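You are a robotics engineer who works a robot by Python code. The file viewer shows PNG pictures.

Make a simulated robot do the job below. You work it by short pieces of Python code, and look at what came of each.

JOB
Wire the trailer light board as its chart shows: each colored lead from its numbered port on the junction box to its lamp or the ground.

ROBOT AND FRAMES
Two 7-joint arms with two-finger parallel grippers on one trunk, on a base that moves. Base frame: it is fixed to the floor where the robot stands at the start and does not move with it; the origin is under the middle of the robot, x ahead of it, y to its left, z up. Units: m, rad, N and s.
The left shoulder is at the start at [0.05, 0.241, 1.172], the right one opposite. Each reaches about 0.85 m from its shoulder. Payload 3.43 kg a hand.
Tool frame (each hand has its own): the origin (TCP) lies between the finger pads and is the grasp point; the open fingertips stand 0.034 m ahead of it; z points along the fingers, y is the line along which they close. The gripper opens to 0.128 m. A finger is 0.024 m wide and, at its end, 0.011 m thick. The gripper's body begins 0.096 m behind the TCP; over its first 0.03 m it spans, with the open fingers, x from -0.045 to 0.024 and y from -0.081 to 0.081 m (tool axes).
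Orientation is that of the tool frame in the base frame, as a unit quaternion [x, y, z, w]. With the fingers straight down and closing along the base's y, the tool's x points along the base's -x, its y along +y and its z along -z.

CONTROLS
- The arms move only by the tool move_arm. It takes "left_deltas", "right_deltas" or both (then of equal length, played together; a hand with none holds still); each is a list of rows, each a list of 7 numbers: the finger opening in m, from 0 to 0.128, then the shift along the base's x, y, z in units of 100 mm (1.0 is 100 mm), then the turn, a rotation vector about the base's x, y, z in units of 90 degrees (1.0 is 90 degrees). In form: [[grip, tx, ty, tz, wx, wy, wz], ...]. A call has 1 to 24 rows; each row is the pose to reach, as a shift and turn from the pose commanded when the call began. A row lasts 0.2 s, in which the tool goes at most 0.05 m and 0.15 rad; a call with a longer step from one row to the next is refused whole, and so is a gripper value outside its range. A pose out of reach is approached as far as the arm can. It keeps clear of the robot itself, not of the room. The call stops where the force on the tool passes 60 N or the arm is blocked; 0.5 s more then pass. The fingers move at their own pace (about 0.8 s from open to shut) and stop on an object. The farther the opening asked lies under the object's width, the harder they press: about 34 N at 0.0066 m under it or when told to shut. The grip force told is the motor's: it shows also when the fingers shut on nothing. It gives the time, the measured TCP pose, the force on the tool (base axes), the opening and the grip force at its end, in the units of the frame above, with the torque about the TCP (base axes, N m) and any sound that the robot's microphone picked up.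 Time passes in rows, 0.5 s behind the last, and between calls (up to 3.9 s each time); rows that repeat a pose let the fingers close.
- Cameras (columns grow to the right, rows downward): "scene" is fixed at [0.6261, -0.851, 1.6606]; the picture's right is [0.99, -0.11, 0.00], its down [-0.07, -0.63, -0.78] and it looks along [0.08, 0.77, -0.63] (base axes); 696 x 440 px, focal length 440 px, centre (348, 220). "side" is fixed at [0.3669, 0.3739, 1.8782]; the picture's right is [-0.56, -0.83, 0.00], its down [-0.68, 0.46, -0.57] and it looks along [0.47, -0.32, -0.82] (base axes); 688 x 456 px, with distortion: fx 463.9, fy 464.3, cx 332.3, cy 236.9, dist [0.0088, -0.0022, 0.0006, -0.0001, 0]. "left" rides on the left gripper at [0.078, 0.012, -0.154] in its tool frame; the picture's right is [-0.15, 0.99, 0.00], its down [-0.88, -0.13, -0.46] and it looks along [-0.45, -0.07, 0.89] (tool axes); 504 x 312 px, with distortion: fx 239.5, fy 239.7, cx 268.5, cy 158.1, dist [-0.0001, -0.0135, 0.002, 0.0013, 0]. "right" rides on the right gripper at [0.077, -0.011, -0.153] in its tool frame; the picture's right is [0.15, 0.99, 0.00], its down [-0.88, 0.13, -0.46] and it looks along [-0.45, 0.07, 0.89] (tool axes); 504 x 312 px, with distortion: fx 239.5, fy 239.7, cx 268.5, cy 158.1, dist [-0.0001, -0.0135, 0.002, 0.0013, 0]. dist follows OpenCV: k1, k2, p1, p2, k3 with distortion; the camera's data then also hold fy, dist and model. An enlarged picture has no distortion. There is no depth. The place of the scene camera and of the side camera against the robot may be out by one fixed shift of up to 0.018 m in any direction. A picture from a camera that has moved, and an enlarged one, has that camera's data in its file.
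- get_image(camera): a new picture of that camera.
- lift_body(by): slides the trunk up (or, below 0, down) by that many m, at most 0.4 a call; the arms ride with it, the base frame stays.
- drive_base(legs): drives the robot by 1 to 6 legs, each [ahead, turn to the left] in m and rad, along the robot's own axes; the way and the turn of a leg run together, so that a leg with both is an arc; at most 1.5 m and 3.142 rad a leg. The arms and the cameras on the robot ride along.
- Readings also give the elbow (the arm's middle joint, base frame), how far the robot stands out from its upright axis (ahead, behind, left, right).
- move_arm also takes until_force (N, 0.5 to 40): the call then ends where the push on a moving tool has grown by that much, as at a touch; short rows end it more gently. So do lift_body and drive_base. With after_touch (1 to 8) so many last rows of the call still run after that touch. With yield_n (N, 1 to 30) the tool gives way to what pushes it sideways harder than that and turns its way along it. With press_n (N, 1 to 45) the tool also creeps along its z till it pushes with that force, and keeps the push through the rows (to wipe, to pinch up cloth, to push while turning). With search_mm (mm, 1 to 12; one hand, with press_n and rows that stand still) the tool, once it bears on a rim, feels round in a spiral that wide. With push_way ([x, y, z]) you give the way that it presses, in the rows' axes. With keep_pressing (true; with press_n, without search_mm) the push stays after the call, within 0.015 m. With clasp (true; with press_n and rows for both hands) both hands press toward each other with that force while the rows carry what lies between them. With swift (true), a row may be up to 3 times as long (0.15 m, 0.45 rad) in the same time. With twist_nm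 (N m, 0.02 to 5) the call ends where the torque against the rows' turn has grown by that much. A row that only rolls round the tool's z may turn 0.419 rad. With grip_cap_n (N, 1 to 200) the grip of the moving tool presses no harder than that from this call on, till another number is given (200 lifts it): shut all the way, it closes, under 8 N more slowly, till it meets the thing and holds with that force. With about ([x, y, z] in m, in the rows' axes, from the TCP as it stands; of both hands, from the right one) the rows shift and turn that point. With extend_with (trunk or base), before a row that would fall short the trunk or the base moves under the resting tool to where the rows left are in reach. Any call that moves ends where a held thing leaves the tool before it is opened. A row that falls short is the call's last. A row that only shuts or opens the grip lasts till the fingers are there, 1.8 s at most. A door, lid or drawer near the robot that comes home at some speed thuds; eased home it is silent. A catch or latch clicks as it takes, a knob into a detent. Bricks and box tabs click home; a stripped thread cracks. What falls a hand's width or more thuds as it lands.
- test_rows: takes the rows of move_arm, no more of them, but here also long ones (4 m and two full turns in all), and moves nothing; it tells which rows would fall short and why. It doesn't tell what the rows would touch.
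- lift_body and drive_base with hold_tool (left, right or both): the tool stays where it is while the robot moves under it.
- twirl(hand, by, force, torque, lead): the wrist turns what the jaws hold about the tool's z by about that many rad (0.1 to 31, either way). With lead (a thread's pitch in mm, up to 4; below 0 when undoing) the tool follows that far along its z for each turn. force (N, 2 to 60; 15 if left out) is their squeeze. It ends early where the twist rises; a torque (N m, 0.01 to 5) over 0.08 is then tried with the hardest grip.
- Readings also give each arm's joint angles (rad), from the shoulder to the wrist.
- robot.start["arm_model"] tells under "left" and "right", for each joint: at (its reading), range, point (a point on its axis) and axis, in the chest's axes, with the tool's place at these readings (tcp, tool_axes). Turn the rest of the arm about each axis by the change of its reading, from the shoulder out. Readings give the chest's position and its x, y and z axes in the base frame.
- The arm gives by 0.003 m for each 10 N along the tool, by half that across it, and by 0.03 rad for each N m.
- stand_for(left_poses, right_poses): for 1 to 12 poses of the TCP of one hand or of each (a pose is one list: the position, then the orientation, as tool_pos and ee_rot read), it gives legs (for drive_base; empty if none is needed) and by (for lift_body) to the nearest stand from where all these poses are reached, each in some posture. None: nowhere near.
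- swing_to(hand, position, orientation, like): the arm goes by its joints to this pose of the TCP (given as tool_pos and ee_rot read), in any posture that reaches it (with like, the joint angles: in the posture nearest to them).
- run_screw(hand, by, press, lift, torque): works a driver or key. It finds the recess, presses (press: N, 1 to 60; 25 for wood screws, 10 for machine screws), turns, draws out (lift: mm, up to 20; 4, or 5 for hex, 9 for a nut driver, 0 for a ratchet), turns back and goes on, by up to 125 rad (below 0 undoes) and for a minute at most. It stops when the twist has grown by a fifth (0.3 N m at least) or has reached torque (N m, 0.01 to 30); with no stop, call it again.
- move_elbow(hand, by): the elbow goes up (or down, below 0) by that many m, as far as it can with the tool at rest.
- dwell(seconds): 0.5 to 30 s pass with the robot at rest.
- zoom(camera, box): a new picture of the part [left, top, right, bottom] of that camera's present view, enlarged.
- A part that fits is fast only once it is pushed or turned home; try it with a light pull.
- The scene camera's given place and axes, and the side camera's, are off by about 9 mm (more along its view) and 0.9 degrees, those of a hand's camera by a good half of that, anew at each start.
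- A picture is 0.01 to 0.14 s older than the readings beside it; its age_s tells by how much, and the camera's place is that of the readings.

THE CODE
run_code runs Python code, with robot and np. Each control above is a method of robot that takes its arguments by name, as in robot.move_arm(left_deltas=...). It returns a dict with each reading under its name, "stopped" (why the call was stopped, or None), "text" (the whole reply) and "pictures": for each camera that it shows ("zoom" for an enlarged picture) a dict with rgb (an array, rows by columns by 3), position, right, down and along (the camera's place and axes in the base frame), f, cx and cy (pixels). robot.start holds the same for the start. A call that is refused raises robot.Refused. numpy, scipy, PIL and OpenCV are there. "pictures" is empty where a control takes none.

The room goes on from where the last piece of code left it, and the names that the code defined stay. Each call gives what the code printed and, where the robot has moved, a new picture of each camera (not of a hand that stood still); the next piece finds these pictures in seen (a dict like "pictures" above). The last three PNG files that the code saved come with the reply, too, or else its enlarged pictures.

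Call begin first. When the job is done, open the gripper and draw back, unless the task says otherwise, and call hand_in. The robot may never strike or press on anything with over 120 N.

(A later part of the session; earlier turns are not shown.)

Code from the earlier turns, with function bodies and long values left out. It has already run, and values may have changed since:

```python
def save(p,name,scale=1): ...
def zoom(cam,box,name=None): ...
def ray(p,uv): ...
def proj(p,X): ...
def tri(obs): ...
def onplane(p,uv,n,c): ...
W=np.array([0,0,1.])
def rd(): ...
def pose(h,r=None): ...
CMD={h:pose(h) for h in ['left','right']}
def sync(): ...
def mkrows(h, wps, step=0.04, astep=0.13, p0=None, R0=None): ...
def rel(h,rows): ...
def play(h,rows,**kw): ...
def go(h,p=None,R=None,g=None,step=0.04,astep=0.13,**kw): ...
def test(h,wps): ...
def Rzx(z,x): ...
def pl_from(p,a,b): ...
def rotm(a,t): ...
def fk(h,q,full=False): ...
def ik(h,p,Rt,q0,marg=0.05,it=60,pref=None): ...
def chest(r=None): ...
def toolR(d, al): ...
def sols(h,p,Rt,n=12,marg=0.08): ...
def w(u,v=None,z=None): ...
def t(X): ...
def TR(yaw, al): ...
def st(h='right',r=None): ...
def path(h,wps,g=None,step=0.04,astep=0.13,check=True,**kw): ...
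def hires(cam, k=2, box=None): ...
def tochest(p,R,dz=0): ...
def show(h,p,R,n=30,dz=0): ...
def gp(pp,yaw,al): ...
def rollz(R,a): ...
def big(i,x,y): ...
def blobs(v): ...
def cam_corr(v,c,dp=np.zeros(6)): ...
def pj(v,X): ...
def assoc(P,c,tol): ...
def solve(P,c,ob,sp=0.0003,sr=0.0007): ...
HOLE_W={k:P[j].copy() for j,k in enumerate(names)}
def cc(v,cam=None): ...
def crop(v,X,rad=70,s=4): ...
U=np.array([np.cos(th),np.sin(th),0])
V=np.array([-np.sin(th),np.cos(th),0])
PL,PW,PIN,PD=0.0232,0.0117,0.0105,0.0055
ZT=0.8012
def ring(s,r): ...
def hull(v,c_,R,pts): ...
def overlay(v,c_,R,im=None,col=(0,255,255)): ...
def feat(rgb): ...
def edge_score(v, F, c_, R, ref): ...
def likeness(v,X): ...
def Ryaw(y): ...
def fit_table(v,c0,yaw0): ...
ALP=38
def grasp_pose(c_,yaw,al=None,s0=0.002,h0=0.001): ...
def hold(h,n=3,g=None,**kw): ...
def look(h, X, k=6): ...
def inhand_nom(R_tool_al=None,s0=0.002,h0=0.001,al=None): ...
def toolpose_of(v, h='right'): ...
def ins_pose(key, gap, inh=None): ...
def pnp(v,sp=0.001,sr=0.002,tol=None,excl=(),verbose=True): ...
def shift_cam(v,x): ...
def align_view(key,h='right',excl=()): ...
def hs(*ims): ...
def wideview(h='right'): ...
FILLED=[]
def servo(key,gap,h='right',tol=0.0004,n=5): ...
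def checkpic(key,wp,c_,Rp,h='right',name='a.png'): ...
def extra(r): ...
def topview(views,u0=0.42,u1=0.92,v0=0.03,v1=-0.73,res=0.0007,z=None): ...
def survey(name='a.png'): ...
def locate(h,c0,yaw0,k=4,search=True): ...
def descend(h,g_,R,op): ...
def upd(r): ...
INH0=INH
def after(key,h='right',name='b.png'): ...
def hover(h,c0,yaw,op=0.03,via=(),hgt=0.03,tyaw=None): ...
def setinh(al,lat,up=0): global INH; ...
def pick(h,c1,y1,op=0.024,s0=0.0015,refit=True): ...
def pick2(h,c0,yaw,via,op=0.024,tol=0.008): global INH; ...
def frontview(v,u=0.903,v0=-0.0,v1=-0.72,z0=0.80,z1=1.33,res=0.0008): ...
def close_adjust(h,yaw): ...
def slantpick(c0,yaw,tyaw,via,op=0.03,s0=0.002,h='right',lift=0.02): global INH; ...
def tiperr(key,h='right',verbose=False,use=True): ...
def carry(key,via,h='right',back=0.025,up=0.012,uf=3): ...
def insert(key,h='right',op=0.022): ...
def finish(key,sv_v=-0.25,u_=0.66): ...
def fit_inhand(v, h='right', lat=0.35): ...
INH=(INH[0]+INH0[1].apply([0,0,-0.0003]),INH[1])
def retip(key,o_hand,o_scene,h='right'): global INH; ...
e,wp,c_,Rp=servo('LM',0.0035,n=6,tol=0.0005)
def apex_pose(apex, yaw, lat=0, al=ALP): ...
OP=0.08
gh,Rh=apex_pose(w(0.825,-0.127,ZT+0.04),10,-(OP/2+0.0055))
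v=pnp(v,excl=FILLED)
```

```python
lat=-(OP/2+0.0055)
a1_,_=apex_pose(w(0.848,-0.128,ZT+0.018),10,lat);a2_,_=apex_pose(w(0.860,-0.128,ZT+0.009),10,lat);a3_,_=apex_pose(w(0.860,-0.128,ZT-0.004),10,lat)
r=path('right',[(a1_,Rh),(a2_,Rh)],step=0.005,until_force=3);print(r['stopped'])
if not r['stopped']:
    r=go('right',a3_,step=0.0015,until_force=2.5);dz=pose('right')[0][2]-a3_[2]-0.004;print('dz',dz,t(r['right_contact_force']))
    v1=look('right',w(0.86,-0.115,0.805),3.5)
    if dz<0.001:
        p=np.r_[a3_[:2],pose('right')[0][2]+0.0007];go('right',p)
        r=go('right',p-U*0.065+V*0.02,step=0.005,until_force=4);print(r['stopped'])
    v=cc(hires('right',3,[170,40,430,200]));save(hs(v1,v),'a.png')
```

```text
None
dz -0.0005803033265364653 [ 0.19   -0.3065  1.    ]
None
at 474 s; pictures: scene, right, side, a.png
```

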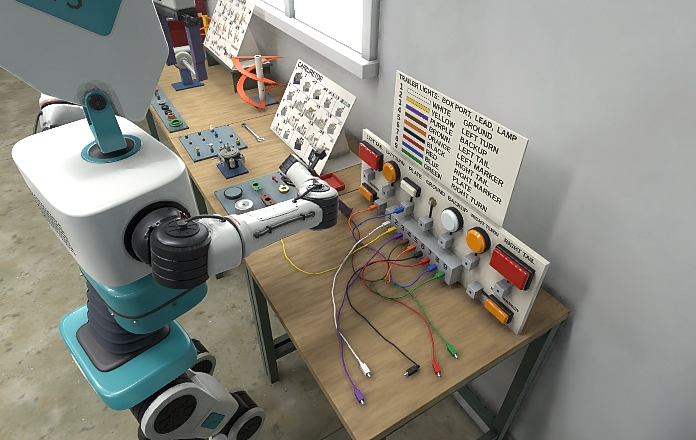

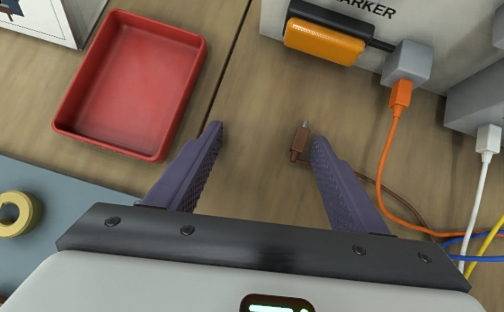

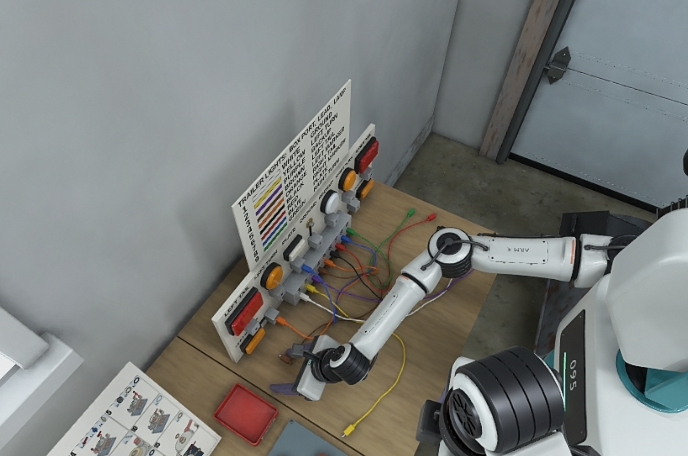

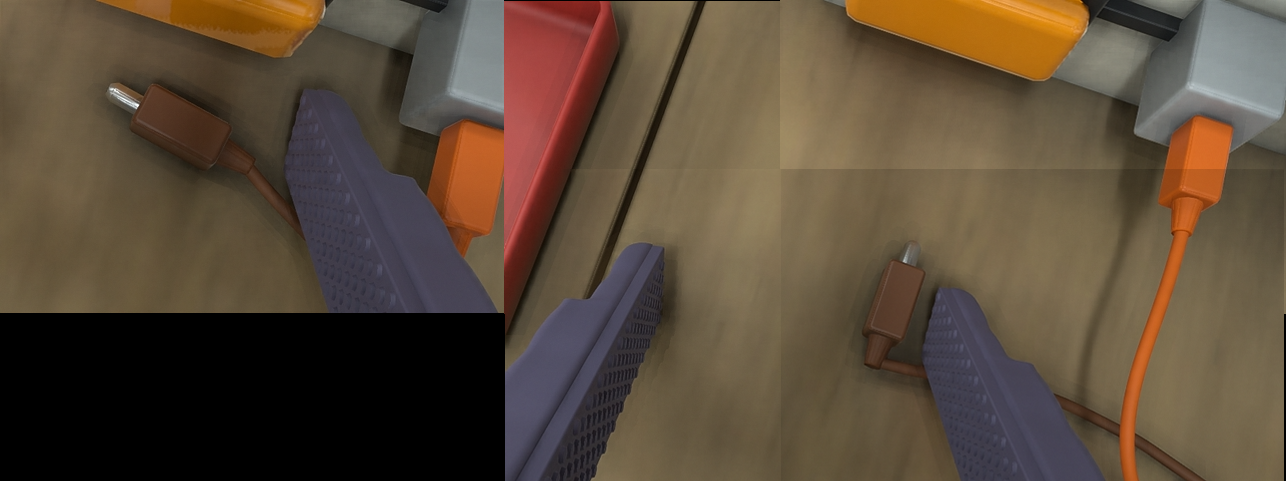

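```python
c0=onplane(v,(896-504,300),W,ZT+PW);c0[2]=ZT+PW/2;print(t(c0))
go('right',CMD['right'][0]+U*0.004);go('right',CMD['right'][0]+W*0.035,step=0.01)
g_,R=grasp_pose(c0,2);path('right',[(g_+W*0.03,R)],g=0.04)
c1,y1,im=locate('right',c0,2);save(im,'a.png')
```

```text
[ 0.8065 -0.0903  0.8071]
  plug [ 0.8095 -0.0864  0.8071] yaw -17.9 score 0.42
at 477 s; pictures: scene, right, side, a.png
```

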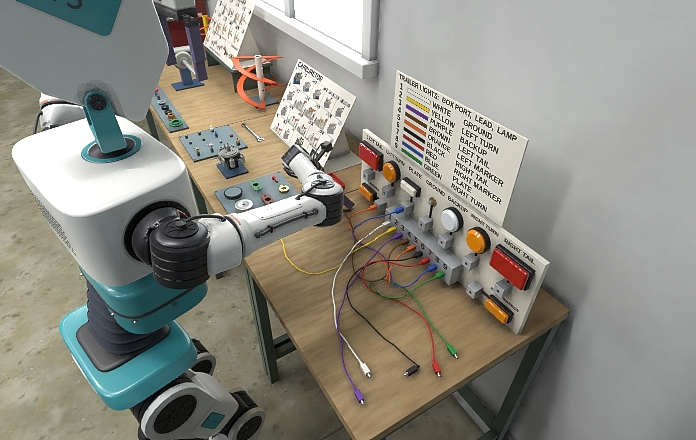

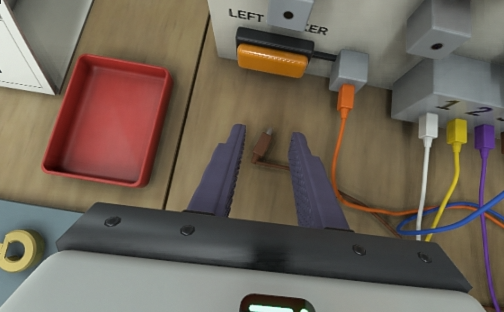

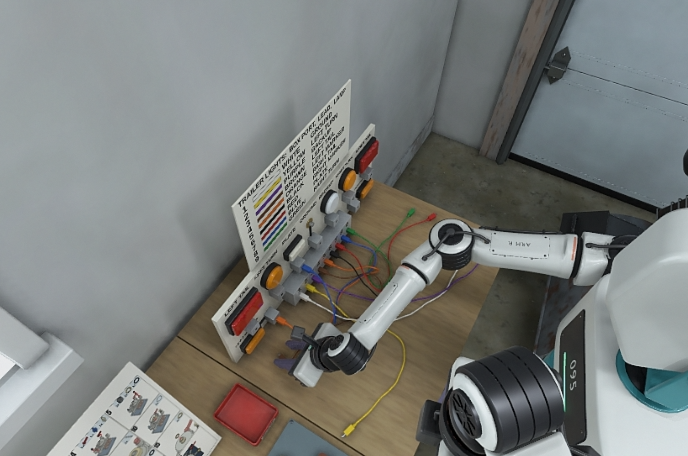

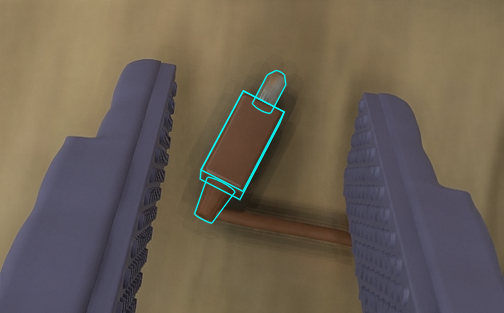

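```python
slantpick(c1,y1,-9,[],op=0.023,s0=0.0022)
al=INH0[1].inv().apply(INH[0]-INH0[0])[0]
if -0.0015<al<0.004:
    carry('LTail',[(w(0.77,-0.085,0.91),TR(0,ALP))],back=0.02,up=-0.004)
```

```text
plug [ 0.8094 -0.0861  0.8071] yaw -17.7 score 0.49
right t=478 tcp [ 0.7887 -0.0823  0.8558] F [ 0.4 -0.1 -0.1] T [ 0.01 -0.02  0.  ] w 0.0225 gf 0.1 q [1.353, -0.079, -1.696, 0.944, -2.367, 1.335, 1.618] elb [ 0.552 -0.337  1.107] zc 1.1766
  touch dz -0.0022 [-0.1 -0.4  0.3]
  width 0.0107 34.0
  in hand along -1.90 (contrast 0.45)
at 486 s; pictures: scene, right, side, a.png
```

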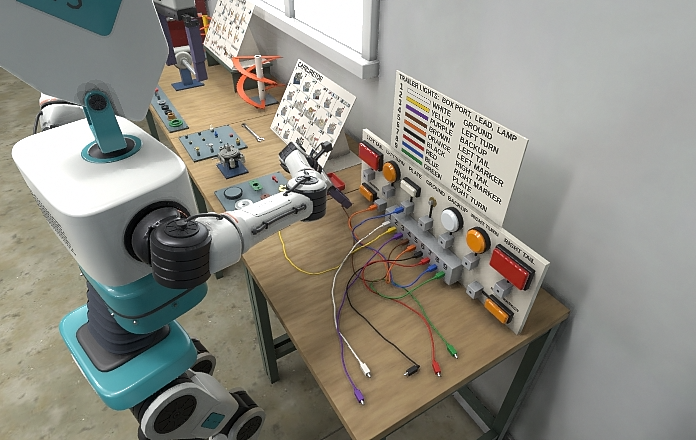

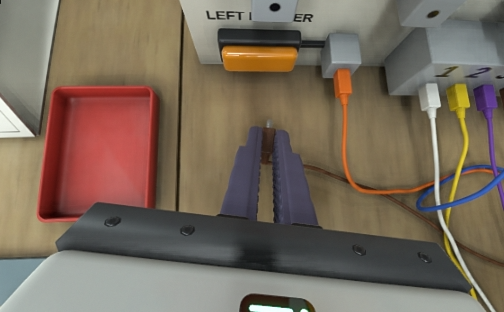

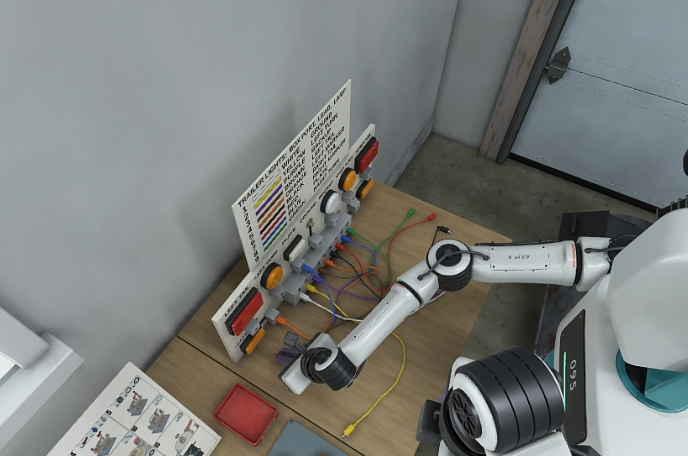

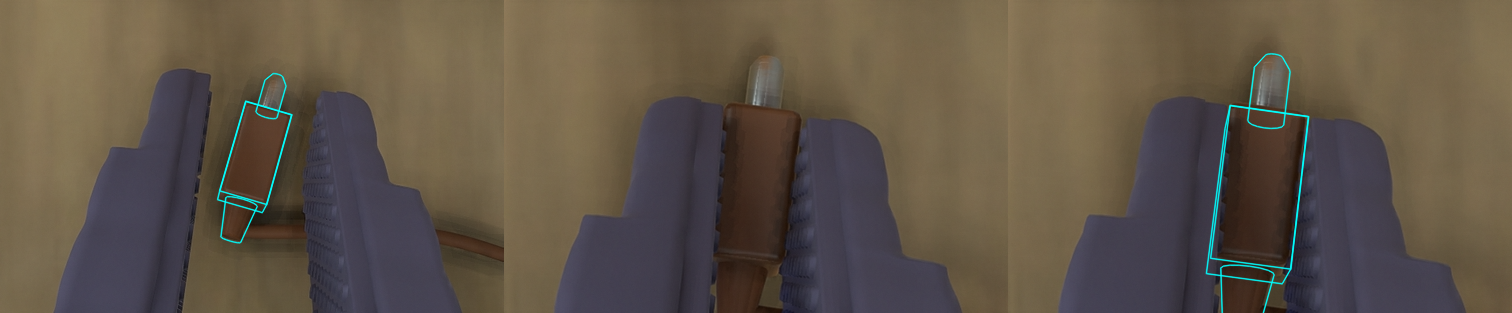

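```python
setinh(-2.1,0.4,-0.4)
carry('LTail',[(w(0.77,-0.085,0.91),TR(0,ALP))],back=0.02,up=-0.004)
```

```text
F [ 0.2 -0.3 -0.3]
  tip [-8.73 -1.14  0.25] ang [ 0.   0.  -0.3] read-cmd [-0.2 -0.1  0.2] dp [ 0.1 -0.3  0.5]
  tip [-4.44  0.23  0.31] ang [-0.1  0.1 -0.4] read-cmd [ 0.1 -0.9  1. ] dp [-0.2 -0.5  0.6]
right t=493 tcp [ 0.8262 -0.0858  0.9404] F [-0.2 -0.4  0. ] T [0.02 0.02 0.01] w 0.0107 gf 34.1 q [1.489, 0.009, -1.613, 0.99, -2.264, 1.309, 1.358] elb [ 0.565 -0.361  1.152] zc 1.1766
pnp ['LTail'] rms 0.03 dp [ 0.1 -0.5  0.1] [-0.2 -0.  -0.1]
at 493 s; pictures: scene, right, side, b.png
```

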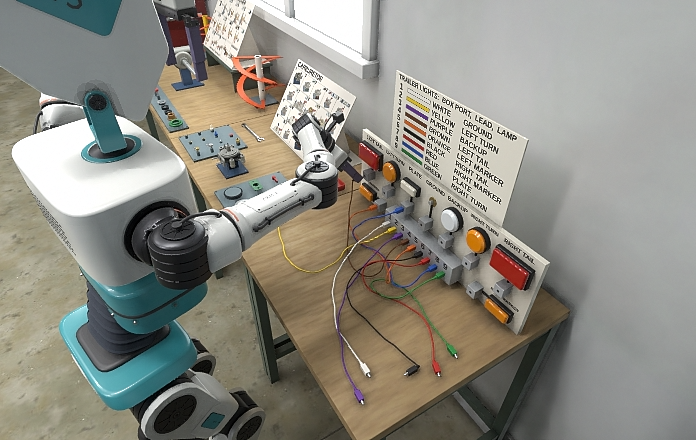

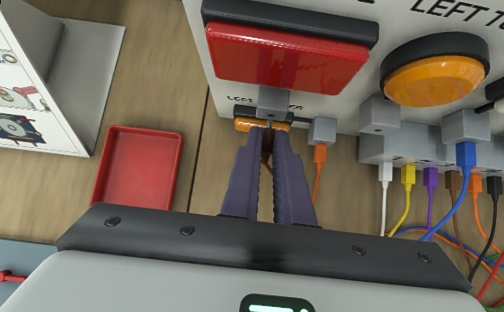

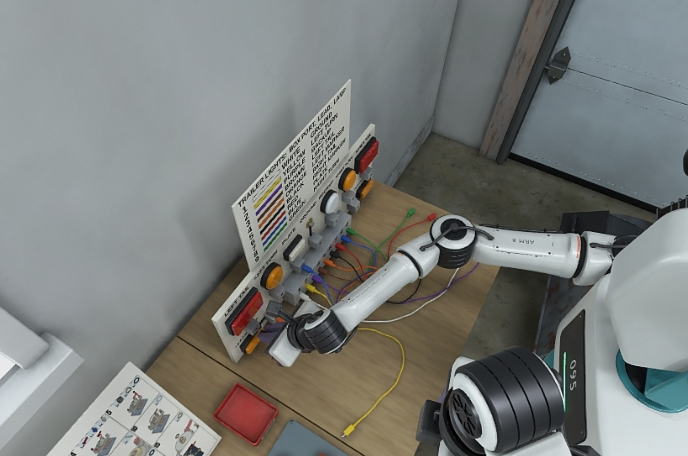

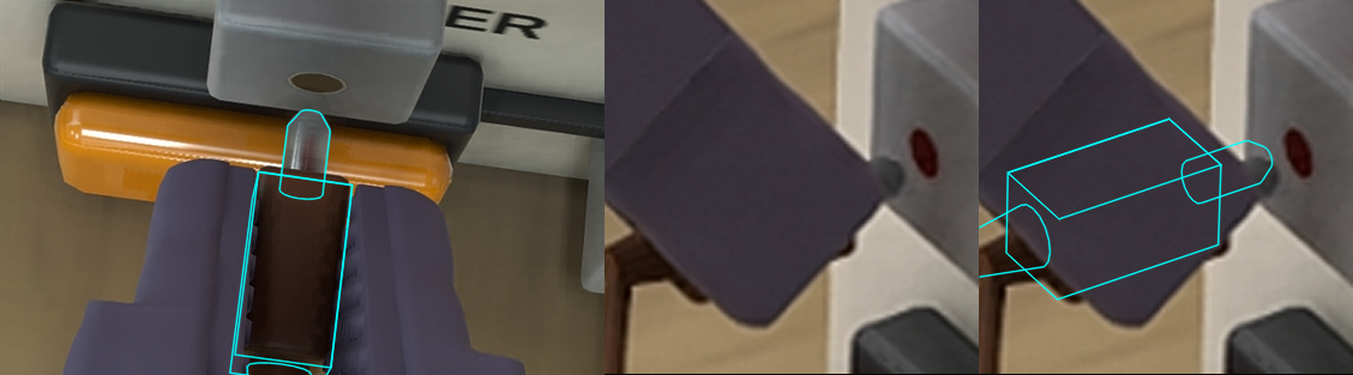

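```python
e,wp,c_,Rp=tiperr('LTail');vz,Cs=checkpic('LTail',wp,c_,Rp)
ph=pj(Cs,HOLE_W['LTail'])[0]*1.2;print('hole predicted',ph+[979,0],'seen',(1298,153))
dh=np.array([1298-979,153])-ph
retip('LTail',(0,2),np.array([6,15])-dh)
e,wp,c_,Rp=servo('LTail',0.0035,n=6,tol=0.0006);checkpic('LTail',wp,c_,Rp,name='a.png');
```

```text
hole predicted [1296.9979  149.9422] seen (1298, 153)
tip shift [ 0.5367 -0.1879 -1.8838] [0.0001, 0.0001]
  tip [-3.93  0.09 -1.5 ] ang [-0.1  0.1 -0.4] read-cmd [ 0.1 -0.9  1. ] dp [-0.2 -0.5  0.6]
pnp: no holes
  tip [-3.03  0.68 -0.01] ang [-0.   0.1 -0.3] read-cmd [0.3 0.1 0.8] dp None
pnp: no holes
  tip [-3.5  -0.54 -0.59] ang [-0.1  0.  -0.4] read-cmd [ 1.1 -0.9  0.6] dp None
at 494 s; pictures: scene, side, b.png, a.png
```

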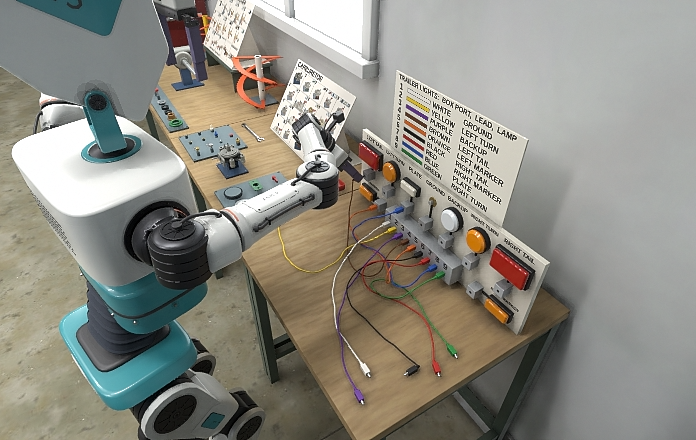

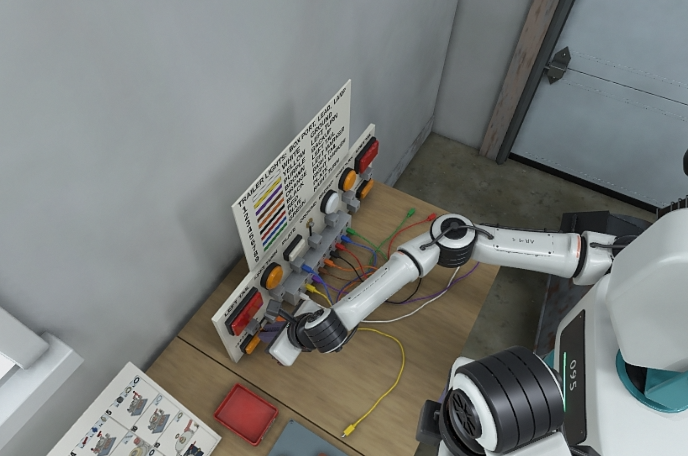

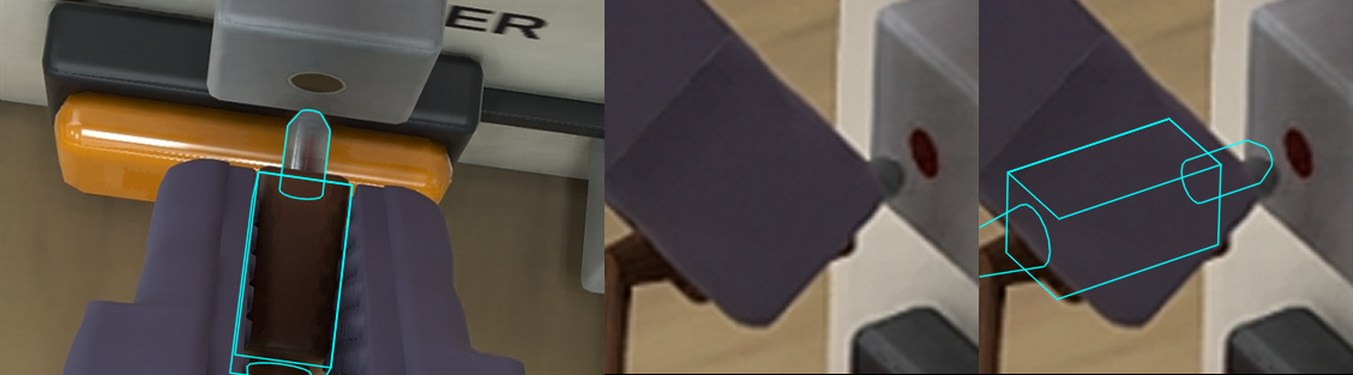

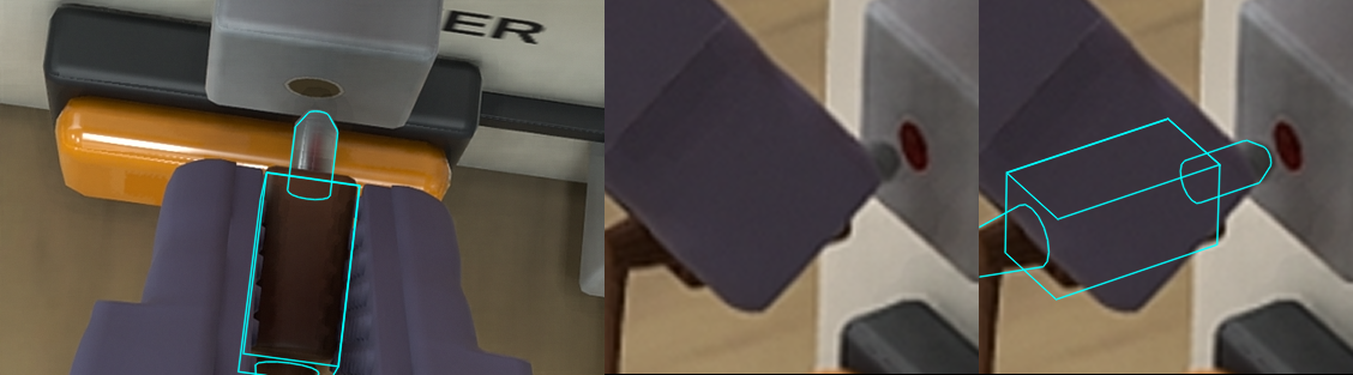

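```python
go('right',CMD['right'][0]+V*0.0006+W*0.0003)
finish('LTail',sv_v=-0.2,u_=0.62)
```

```text
cmd 6.5 depth [ 3.3 -0.3 -0.3] F [-5.1 -0.5  1.2]
pnp: no holes
  cmd 11.0 depth [ 5.4  0.1 -0.2] F [-10.   -1.9   3.6]
   ['heard: snap']
pnp: no holes
  cmd 14.8 depth [ 8.4  0.4 -0.4] F [-11.   -1.6   1.6]
pnp: no holes
  cmd 16.5 depth [ 8.9 -1.1 -0.4] F [-13.2  -3.6   1.7]
pnp: no holes
  cmd 9.2 depth [ 9.1  1.2 -0.6] F [-0.6 -0.2  1.5]
  released F [-0.  -0.3 -0.3]
at 507 s; pictures: scene, right, side, a.png
```

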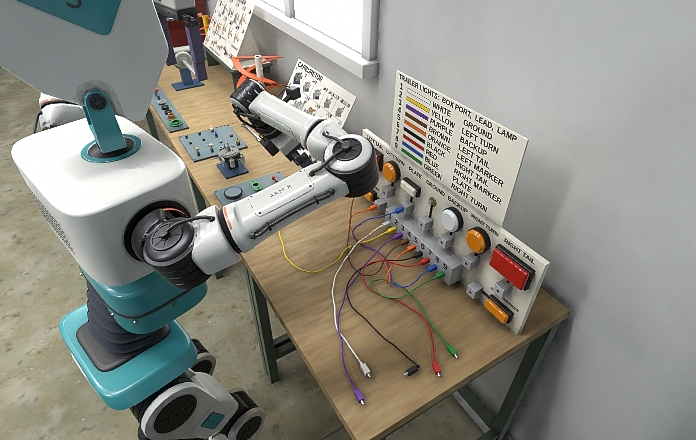

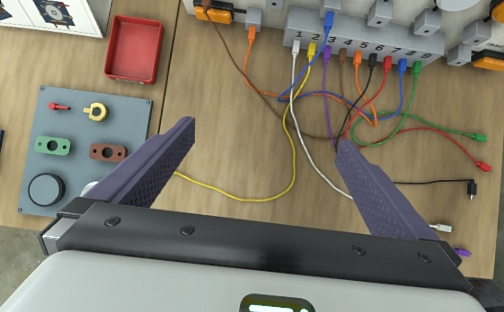

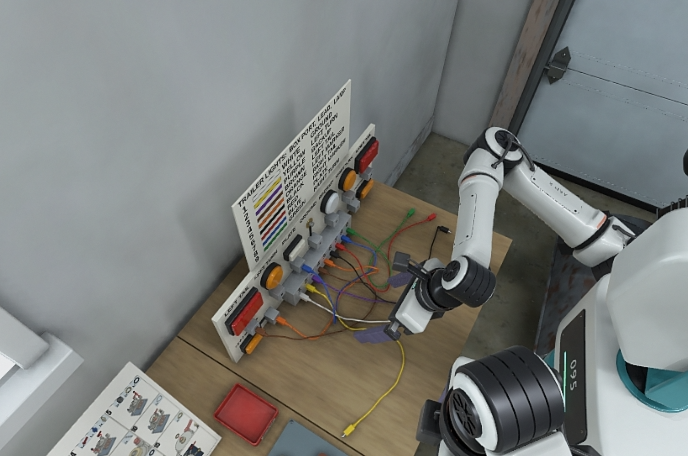

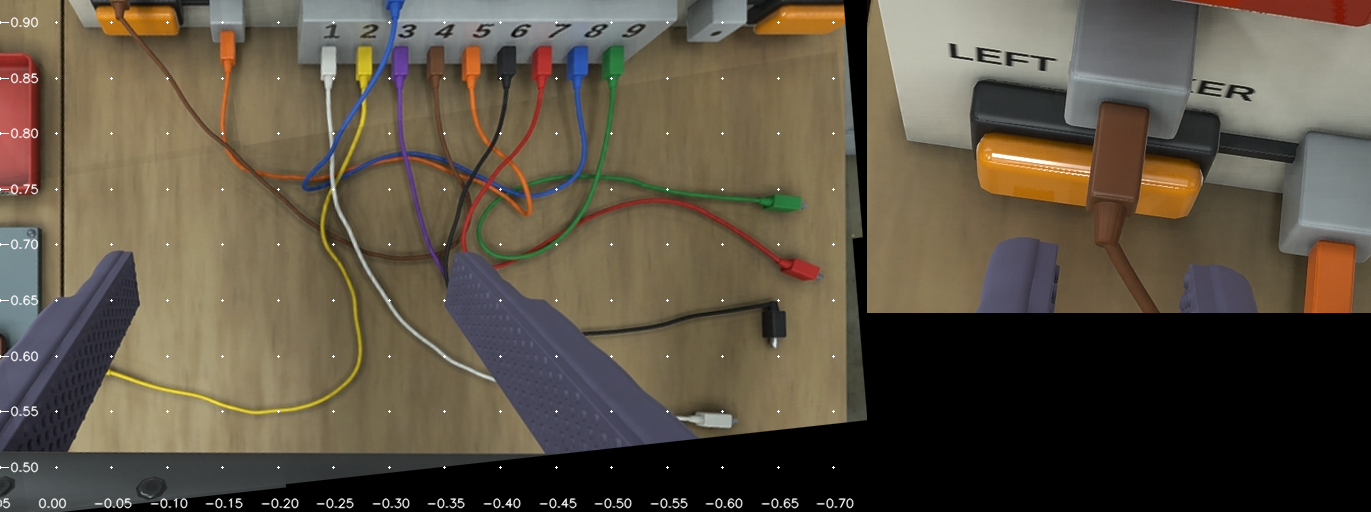

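```python
import inspect
def insert(key,h='right',op=0.022):
    e0=tiperr(key,h)[0];p0=CMD[h][0]-U*e0[0]
    snap=False
    def step(dd,n=0):
        r=go(h,p0+U*dd,step=0.0012)
        s_='heard' in r['text']
        if n: r=hold(h,n)
        p,R=pose(h);e=t(p+R.apply(INH[0])+(R*INH[1]).apply([PL/2+PIN,0,0])-HOLE_W[key])
        F=t(r[h+'_contact_force']);print('  cmd %.1f'%(dd*1e3),'depth',(e*1000).round(1),'F',F.round(1));return e,F,s_
    e,F,s_=step(0.0065);snap|=s_
    if e[0]<0.0016 and F[0]<-8:
        go(h,p0-U*0.004,step=0.002);print('NOT ENTERED');return False
    for dd in [0.011,0.0148,0.0165,0.018,0.0195]:
        e,F,s_=step(dd);snap|=s_
        if (snap and F[0]<-13.5) or F[0]<-20: break
    d1=e[0]
    if not snap or d1<0.007:
        go(h,CMD[h][0]-U*0.005,step=0.002);print('NO SNAP / SHALLOW');return False
    dd=dd+F[0]*0.00042-0.0016
    for i in range(3):
        e,F,s_=step(dd,2)
        if F[0]>1.5: break
        dd-=0.0008
    if e[0]<d1-0.0025 or s_: print('CAME OUT?');return False
    go(h,p0+U*(dd+0.0018),step=0.002)
    hold(h,3,g=op);print('  released F',t(rd()[h+'_contact_force']).round(1))
    go(h,CMD[h][0]-CMD[h][1].as_matrix()[:,2]*0.03,step=0.008)
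    FILLED.append(key);return True
slantpick(w(0.593,-0.03,ZT+PW/2),78,78,[(w(0.60,-0.12,0.98),TR(45,ALP))],op=0.026,s0=0.0015)
al=INH0[1].inv().apply(INH[0]-INH0[0])[0]
if -0.0022<al<0.004:
    INH=(INH[0]+INH0[1].apply([0,0,-0.0003]),INH[1])
    carry('LTurn',[(w(0.62,-0.09,0.92),TR(55,ALP)),(w(0.68,-0.16,0.96),TR(20,ALP))])
```

```text
plug [ 0.5923 -0.0293  0.8071] yaw 72.8 score 0.62
right t=510 tcp [ 0.5873 -0.0517  0.854 ] F [-0.8  0.5 -0.7] T [ 0.    0.01 -0.02] w 0.0258 gf 0.1 q [1.433, 0.396, -1.85, 1.803, -2.124, 0.675, 0.55] elb [ 0.577 -0.48   1.13 ] zc 1.1748
  touch dz -0.0020 [-0.4 -0.5  0.3]
  width 0.0109 34.1
  in hand along -0.00 (contrast 0.60)
  F [0.2 0.7 0.1]
  tip [-10.6   -0.31  -0.37] ang [ 0.3  0.1 -0.1] read-cmd [-1.3  0.4 -1.8] dp [-0.  -0.1  0. ]
  tip [-5.18  0.34 -0.17] ang [ 0.1  0.1 -0. ] read-cmd [-1.4  1.5 -1.1] dp [ 0.5 -1.2  0.2]
right t=534 tcp [ 0.824  -0.1871  0.9395] F [-0.  -0.3 -1.3] T [-0.01 -0.   -0.01] w 0.0109 gf 33.6 q [1.485, 0.372, -1.613, 1.412, -2.29, 1.337, 1.407] elb [ 0.578 -0.472  1.154] zc 1.1805
pnp ['LTurn'] rms 0.05 dp [ 0.6 -1.2  0.2] [-0.3 -0.2 -0.1]
at 534 s; pictures: scene, right, side, a.png, b.png
```

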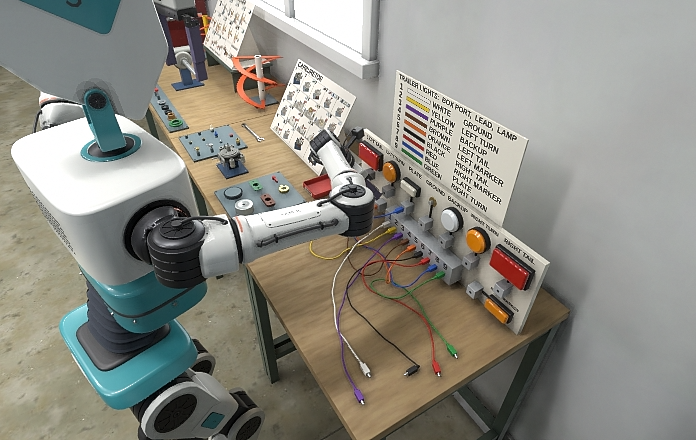

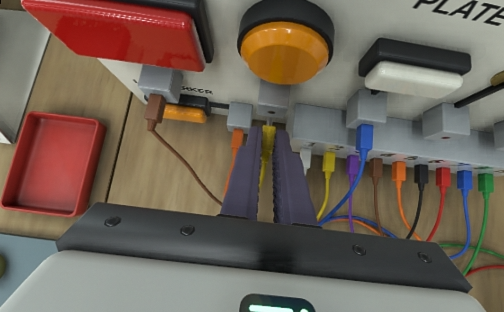

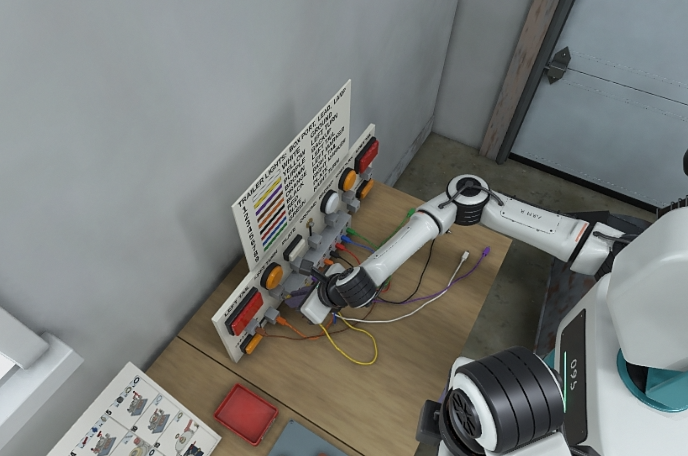

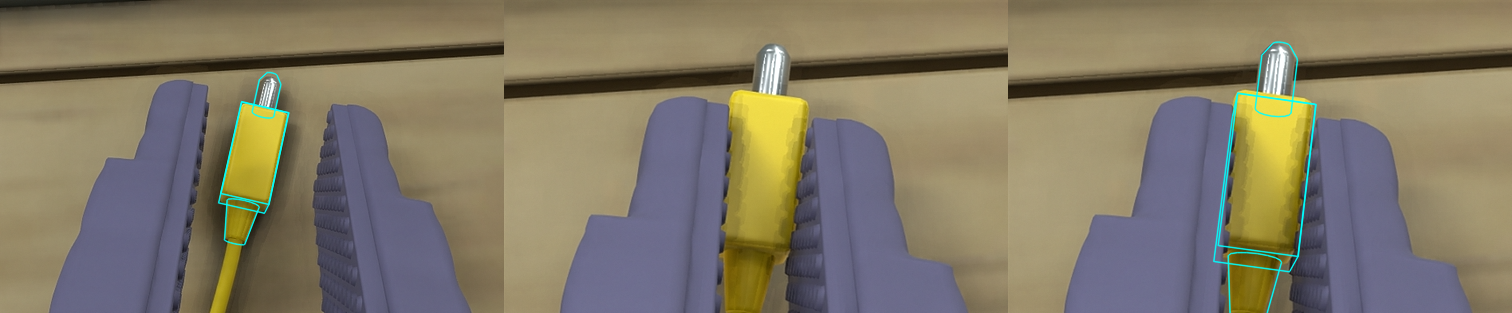

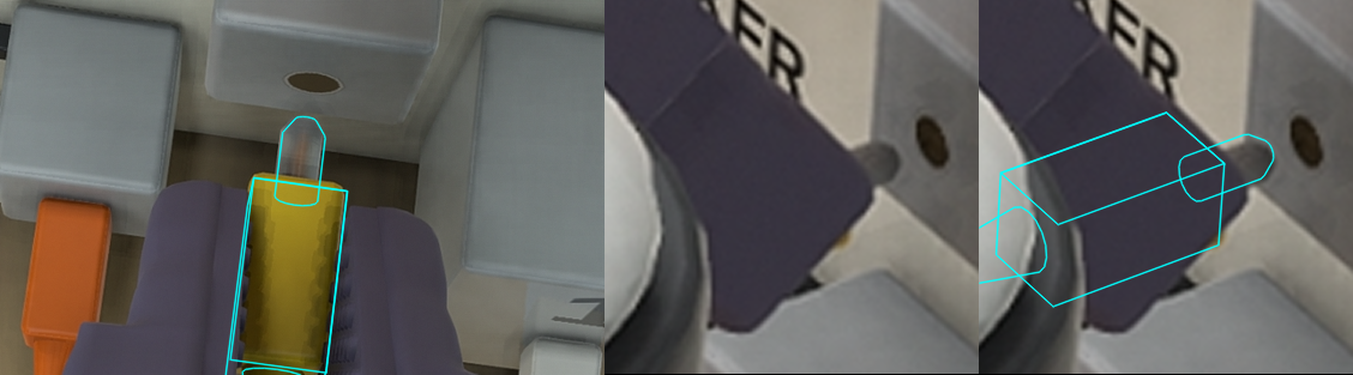

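```python
go('right',CMD['right'][0]-V*0.0005+W*0.0008+U*0.001)
finish('LTurn',sv_v=-0.45,u_=0.66)
```

```text
cmd 6.5 depth [4.6 0.8 1.1] F [-6.6 -3.3  0.4]
   ['heard: snap']
  cmd 11.0 depth [8.3 0.3 2.3] F [-8.  -3.3  1.3]
  cmd 14.8 depth [10.1  0.4  1.4] F [-11.6  -2.6   0.6]
  cmd 16.5 depth [10.1  0.5  1.3] F [-14.5  -4.1   1.6]
  cmd 8.8 depth [10.1  0.4  1.4] F [-2.  -1.7 -0.7]
  cmd 8.0 depth [10.   0.6  1.3] F [-0.8 -1.1 -0.2]
  cmd 7.2 depth [8.5 0.3 1.9] F [ 1.9 -0.9  0.5]
  released F [ 0.5 -0.1  0.1]
at 549 s; pictures: scene, right, side, a.png
```

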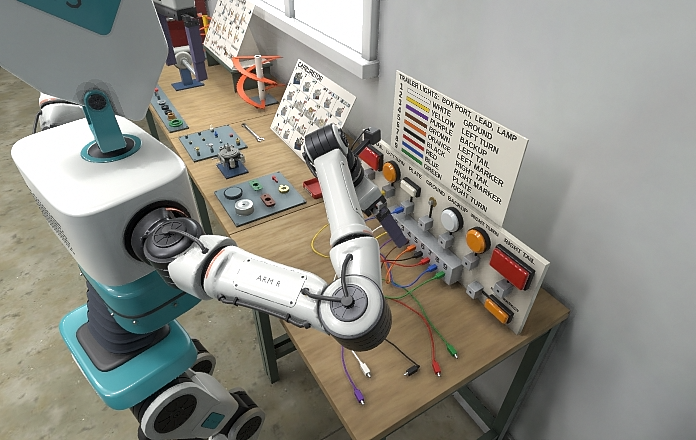

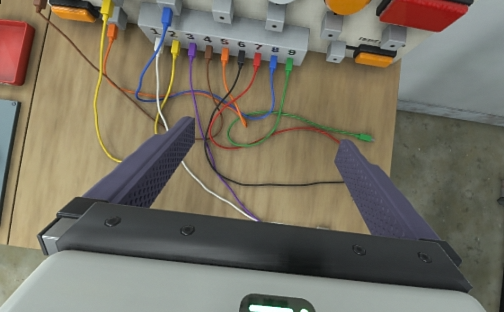

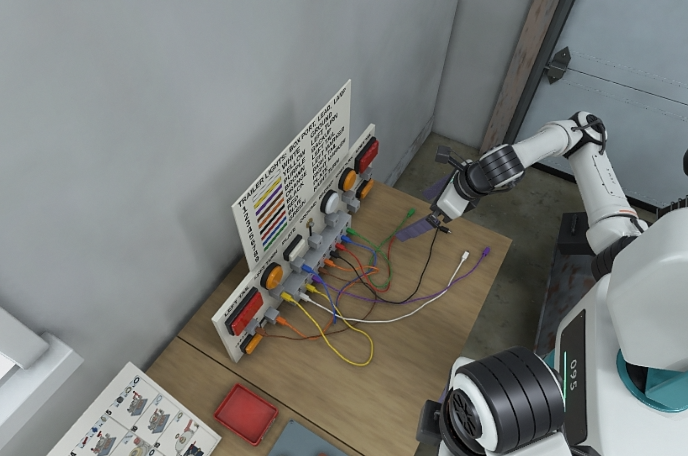

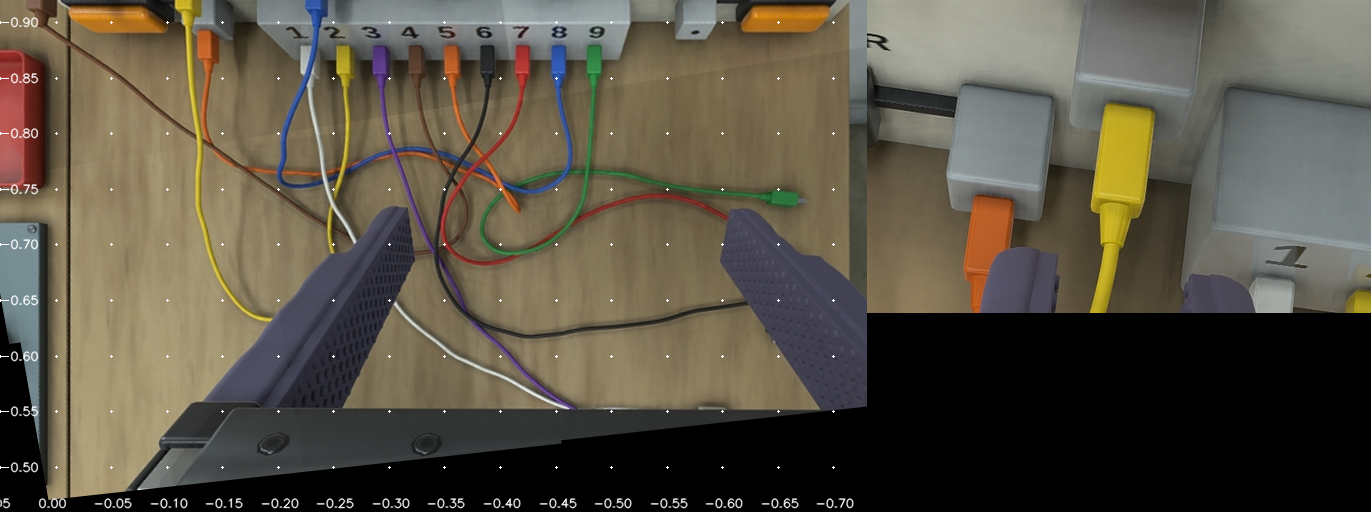

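```python
for nm,(u_,v_,y) in dict(green=(0.74,-0.655,-92),red=(0.679,-0.672,-105),white=(0.545,-0.59,-92),purple=(0.5,-0.645,-100)).items():
    g_,R=grasp_pose(w(u_,v_,ZT+PW/2),y);print(nm,test('right',[(w(0.66,-0.52,0.98),TR(-45,ALP)),(g_+W*0.09,R),(g_,R)]))
R=TR(-180,0);print('black vertical',test('right',[(w(0.64,-0.6,0.95),TR(-90,10)),(w(0.63,-0.647,0.84),R)]))
print('black vertical 0',test('right',[(w(0.64,-0.6,0.95),TR(0,10)),(w(0.63,-0.647,0.84),TR(0,0)),(w(0.63,-0.647,0.84),TR(90,0))]))
```

```text
green every row is in reach
red every row is in reach
white every row is in reach
purple every row is in reach
black vertical right hand would fall short: row 2 (row 2: joint 6, 7 at its end (1 is at the shoulder); short by 0.028 m and 0.401 rad; another posture of the arm reaches the last pose; with extend_with the robot looks for a place from which the rows are in reach)
black vertical 0 every row is in reach
at 549 s; pictures: scene, side
```

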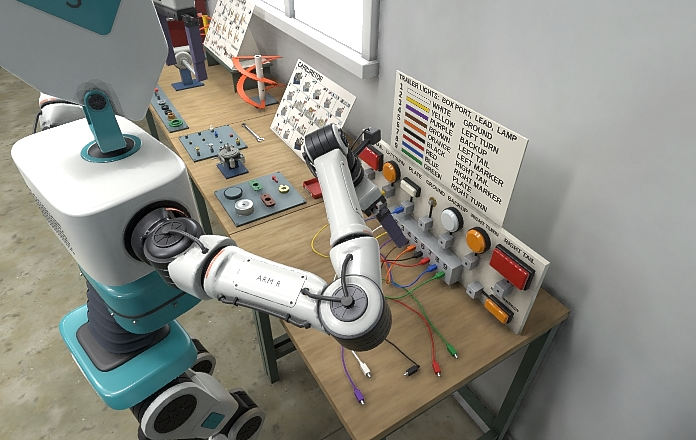

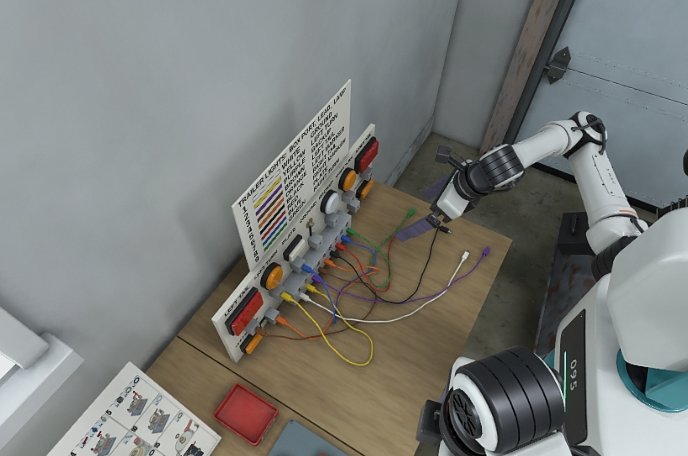

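```python
slantpick(w(0.740,-0.654,ZT+PW/2),-95,-93,[(w(0.68,-0.54,0.98),TR(-45,ALP))],op=0.026,s0=0.0015)
al=INH0[1].inv().apply(INH[0]-INH0[0])[0]
if -0.0022<al<0.004:
    INH=(INH[0]+INH0[1].apply([0,0,-0.0005]),INH[1])
    carry('RTurn',[(w(0.74,-0.59,0.91),TR(-70,ALP)),(w(0.745,-0.54,0.95),TR(-25,ALP))])
```

```text
plug [ 0.741  -0.654   0.8071] yaw -97.2 score 0.61
right t=553 tcp [ 0.7403 -0.6312  0.8536] F [0.5 0.3 0.3] T [0.01 0.   0.01] w 0.026 gf 0.0 q [1.276, 0.976, -1.588, 1.37, -2.178, 1.735, 2.323] elb [ 0.506 -0.646  1.128] zc 1.1831
  touch dz -0.0012 [-0.1  0.5 -0.5]
  width 0.0106 34.2
  in hand along -0.00 (contrast 1.31)
  F [0.4 0.4 0.6]
  tip [-12.22   0.78  -1.72] ang [0.1 0.2 0.1] read-cmd [-2.  -0.4 -1.2] dp [-2.  -1.1 -1.7]
  tip [-3.88 -0.8  -0.52] ang [0.1 0.2 0. ] read-cmd [ 0.4  0.1 -0.9] dp [ 0.   1.  -0.7]
  tip [-4.56  0.01  0.23] ang [0.1 0.2 0. ] read-cmd [-0.3 -0.6 -0.7] dp [-0.4  0.6 -0.4]
right t=572 tcp [ 0.8267 -0.5322  0.9421] F [-0.6  0.6 -0.3] T [-0.02 -0.02  0.  ] w 0.0106 gf 34.0 q [1.445, 1.293, -1.599, 1.747, -2.14, 0.965, 0.906] elb [ 0.445 -0.713  1.173] zc 1.1843
pnp ['Back', 'RTurn'] rms 0.07 dp [-0.4  0.6 -0.4] [ 0.2  0.2 -0. ]
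at 572 s; pictures: scene, right, side, a.png, b.png
```

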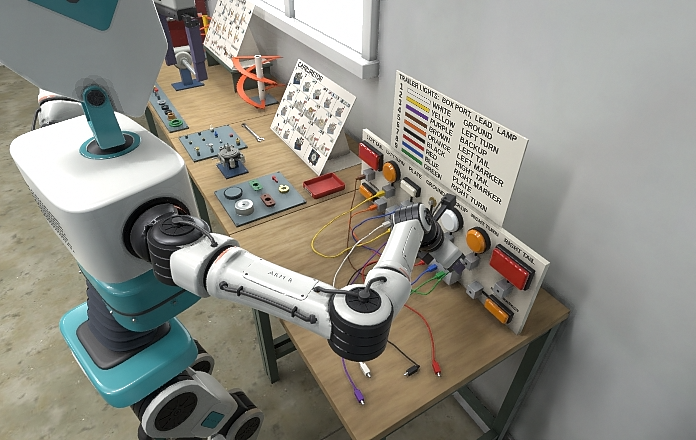

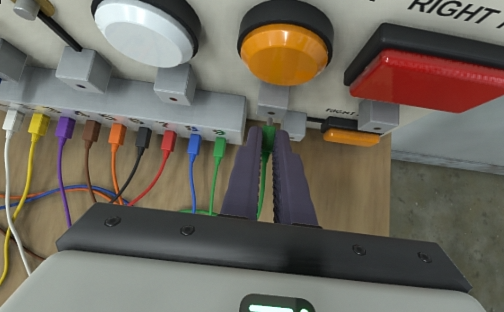

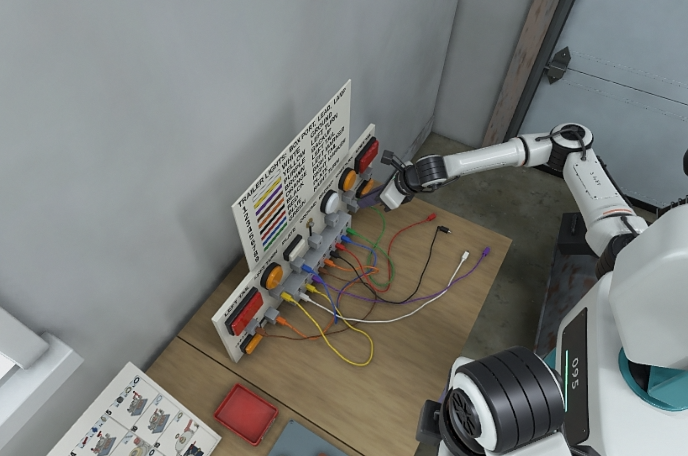

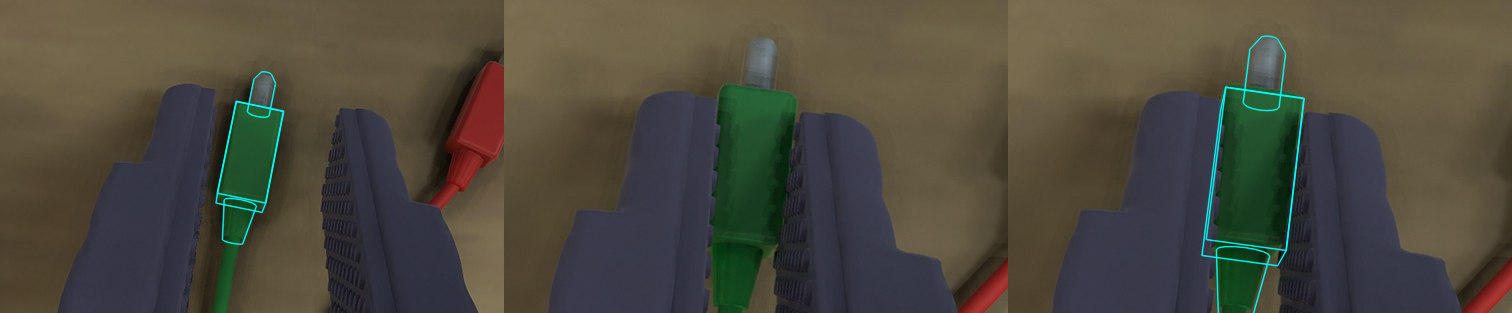

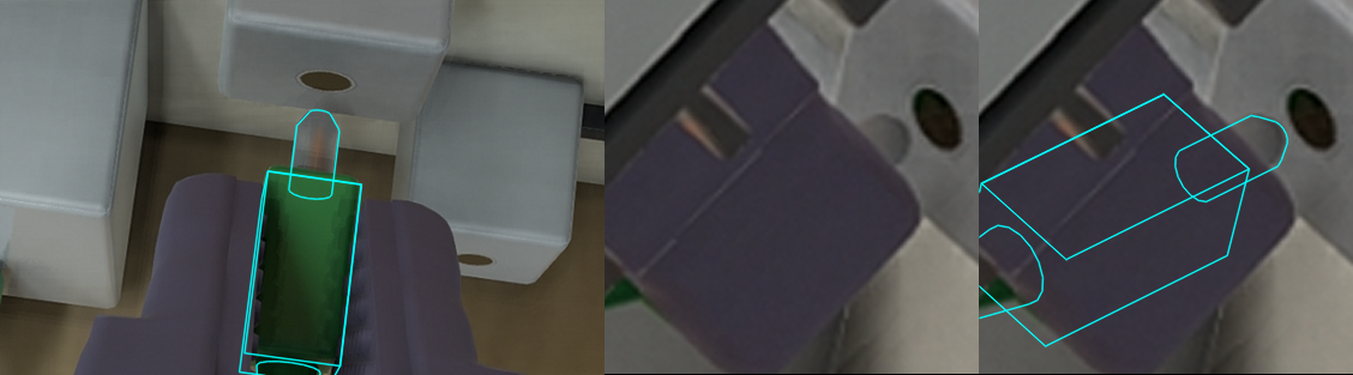

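```python
finish('RTurn',sv_v=-0.5,u_=0.63)
```

```text
cmd 6.5 depth [ 4.1 -0.8  0.4] F [-6.  -1.6  0.5]
  cmd 11.0 depth [ 7.3 -0.3  1.3] F [-11.3  -2.    1.9]
   ['heard: snap']
  cmd 14.8 depth [10.  -1.1  0.7] F [-12.4  -1.9   2.2]
  cmd 16.5 depth [10.  -1.2  0.7] F [-16.1  -2.5   2. ]
  cmd 8.2 depth [ 9.9 -1.1  0.7] F [ 1.5 -3.  -1.1]
  cmd 7.4 depth [10.1 -1.2  0.9] F [ 3.4 -1.7 -1.7]
  released F [-0.1 -0.9 -1. ]
at 585 s; pictures: scene, right, side, a.png
```

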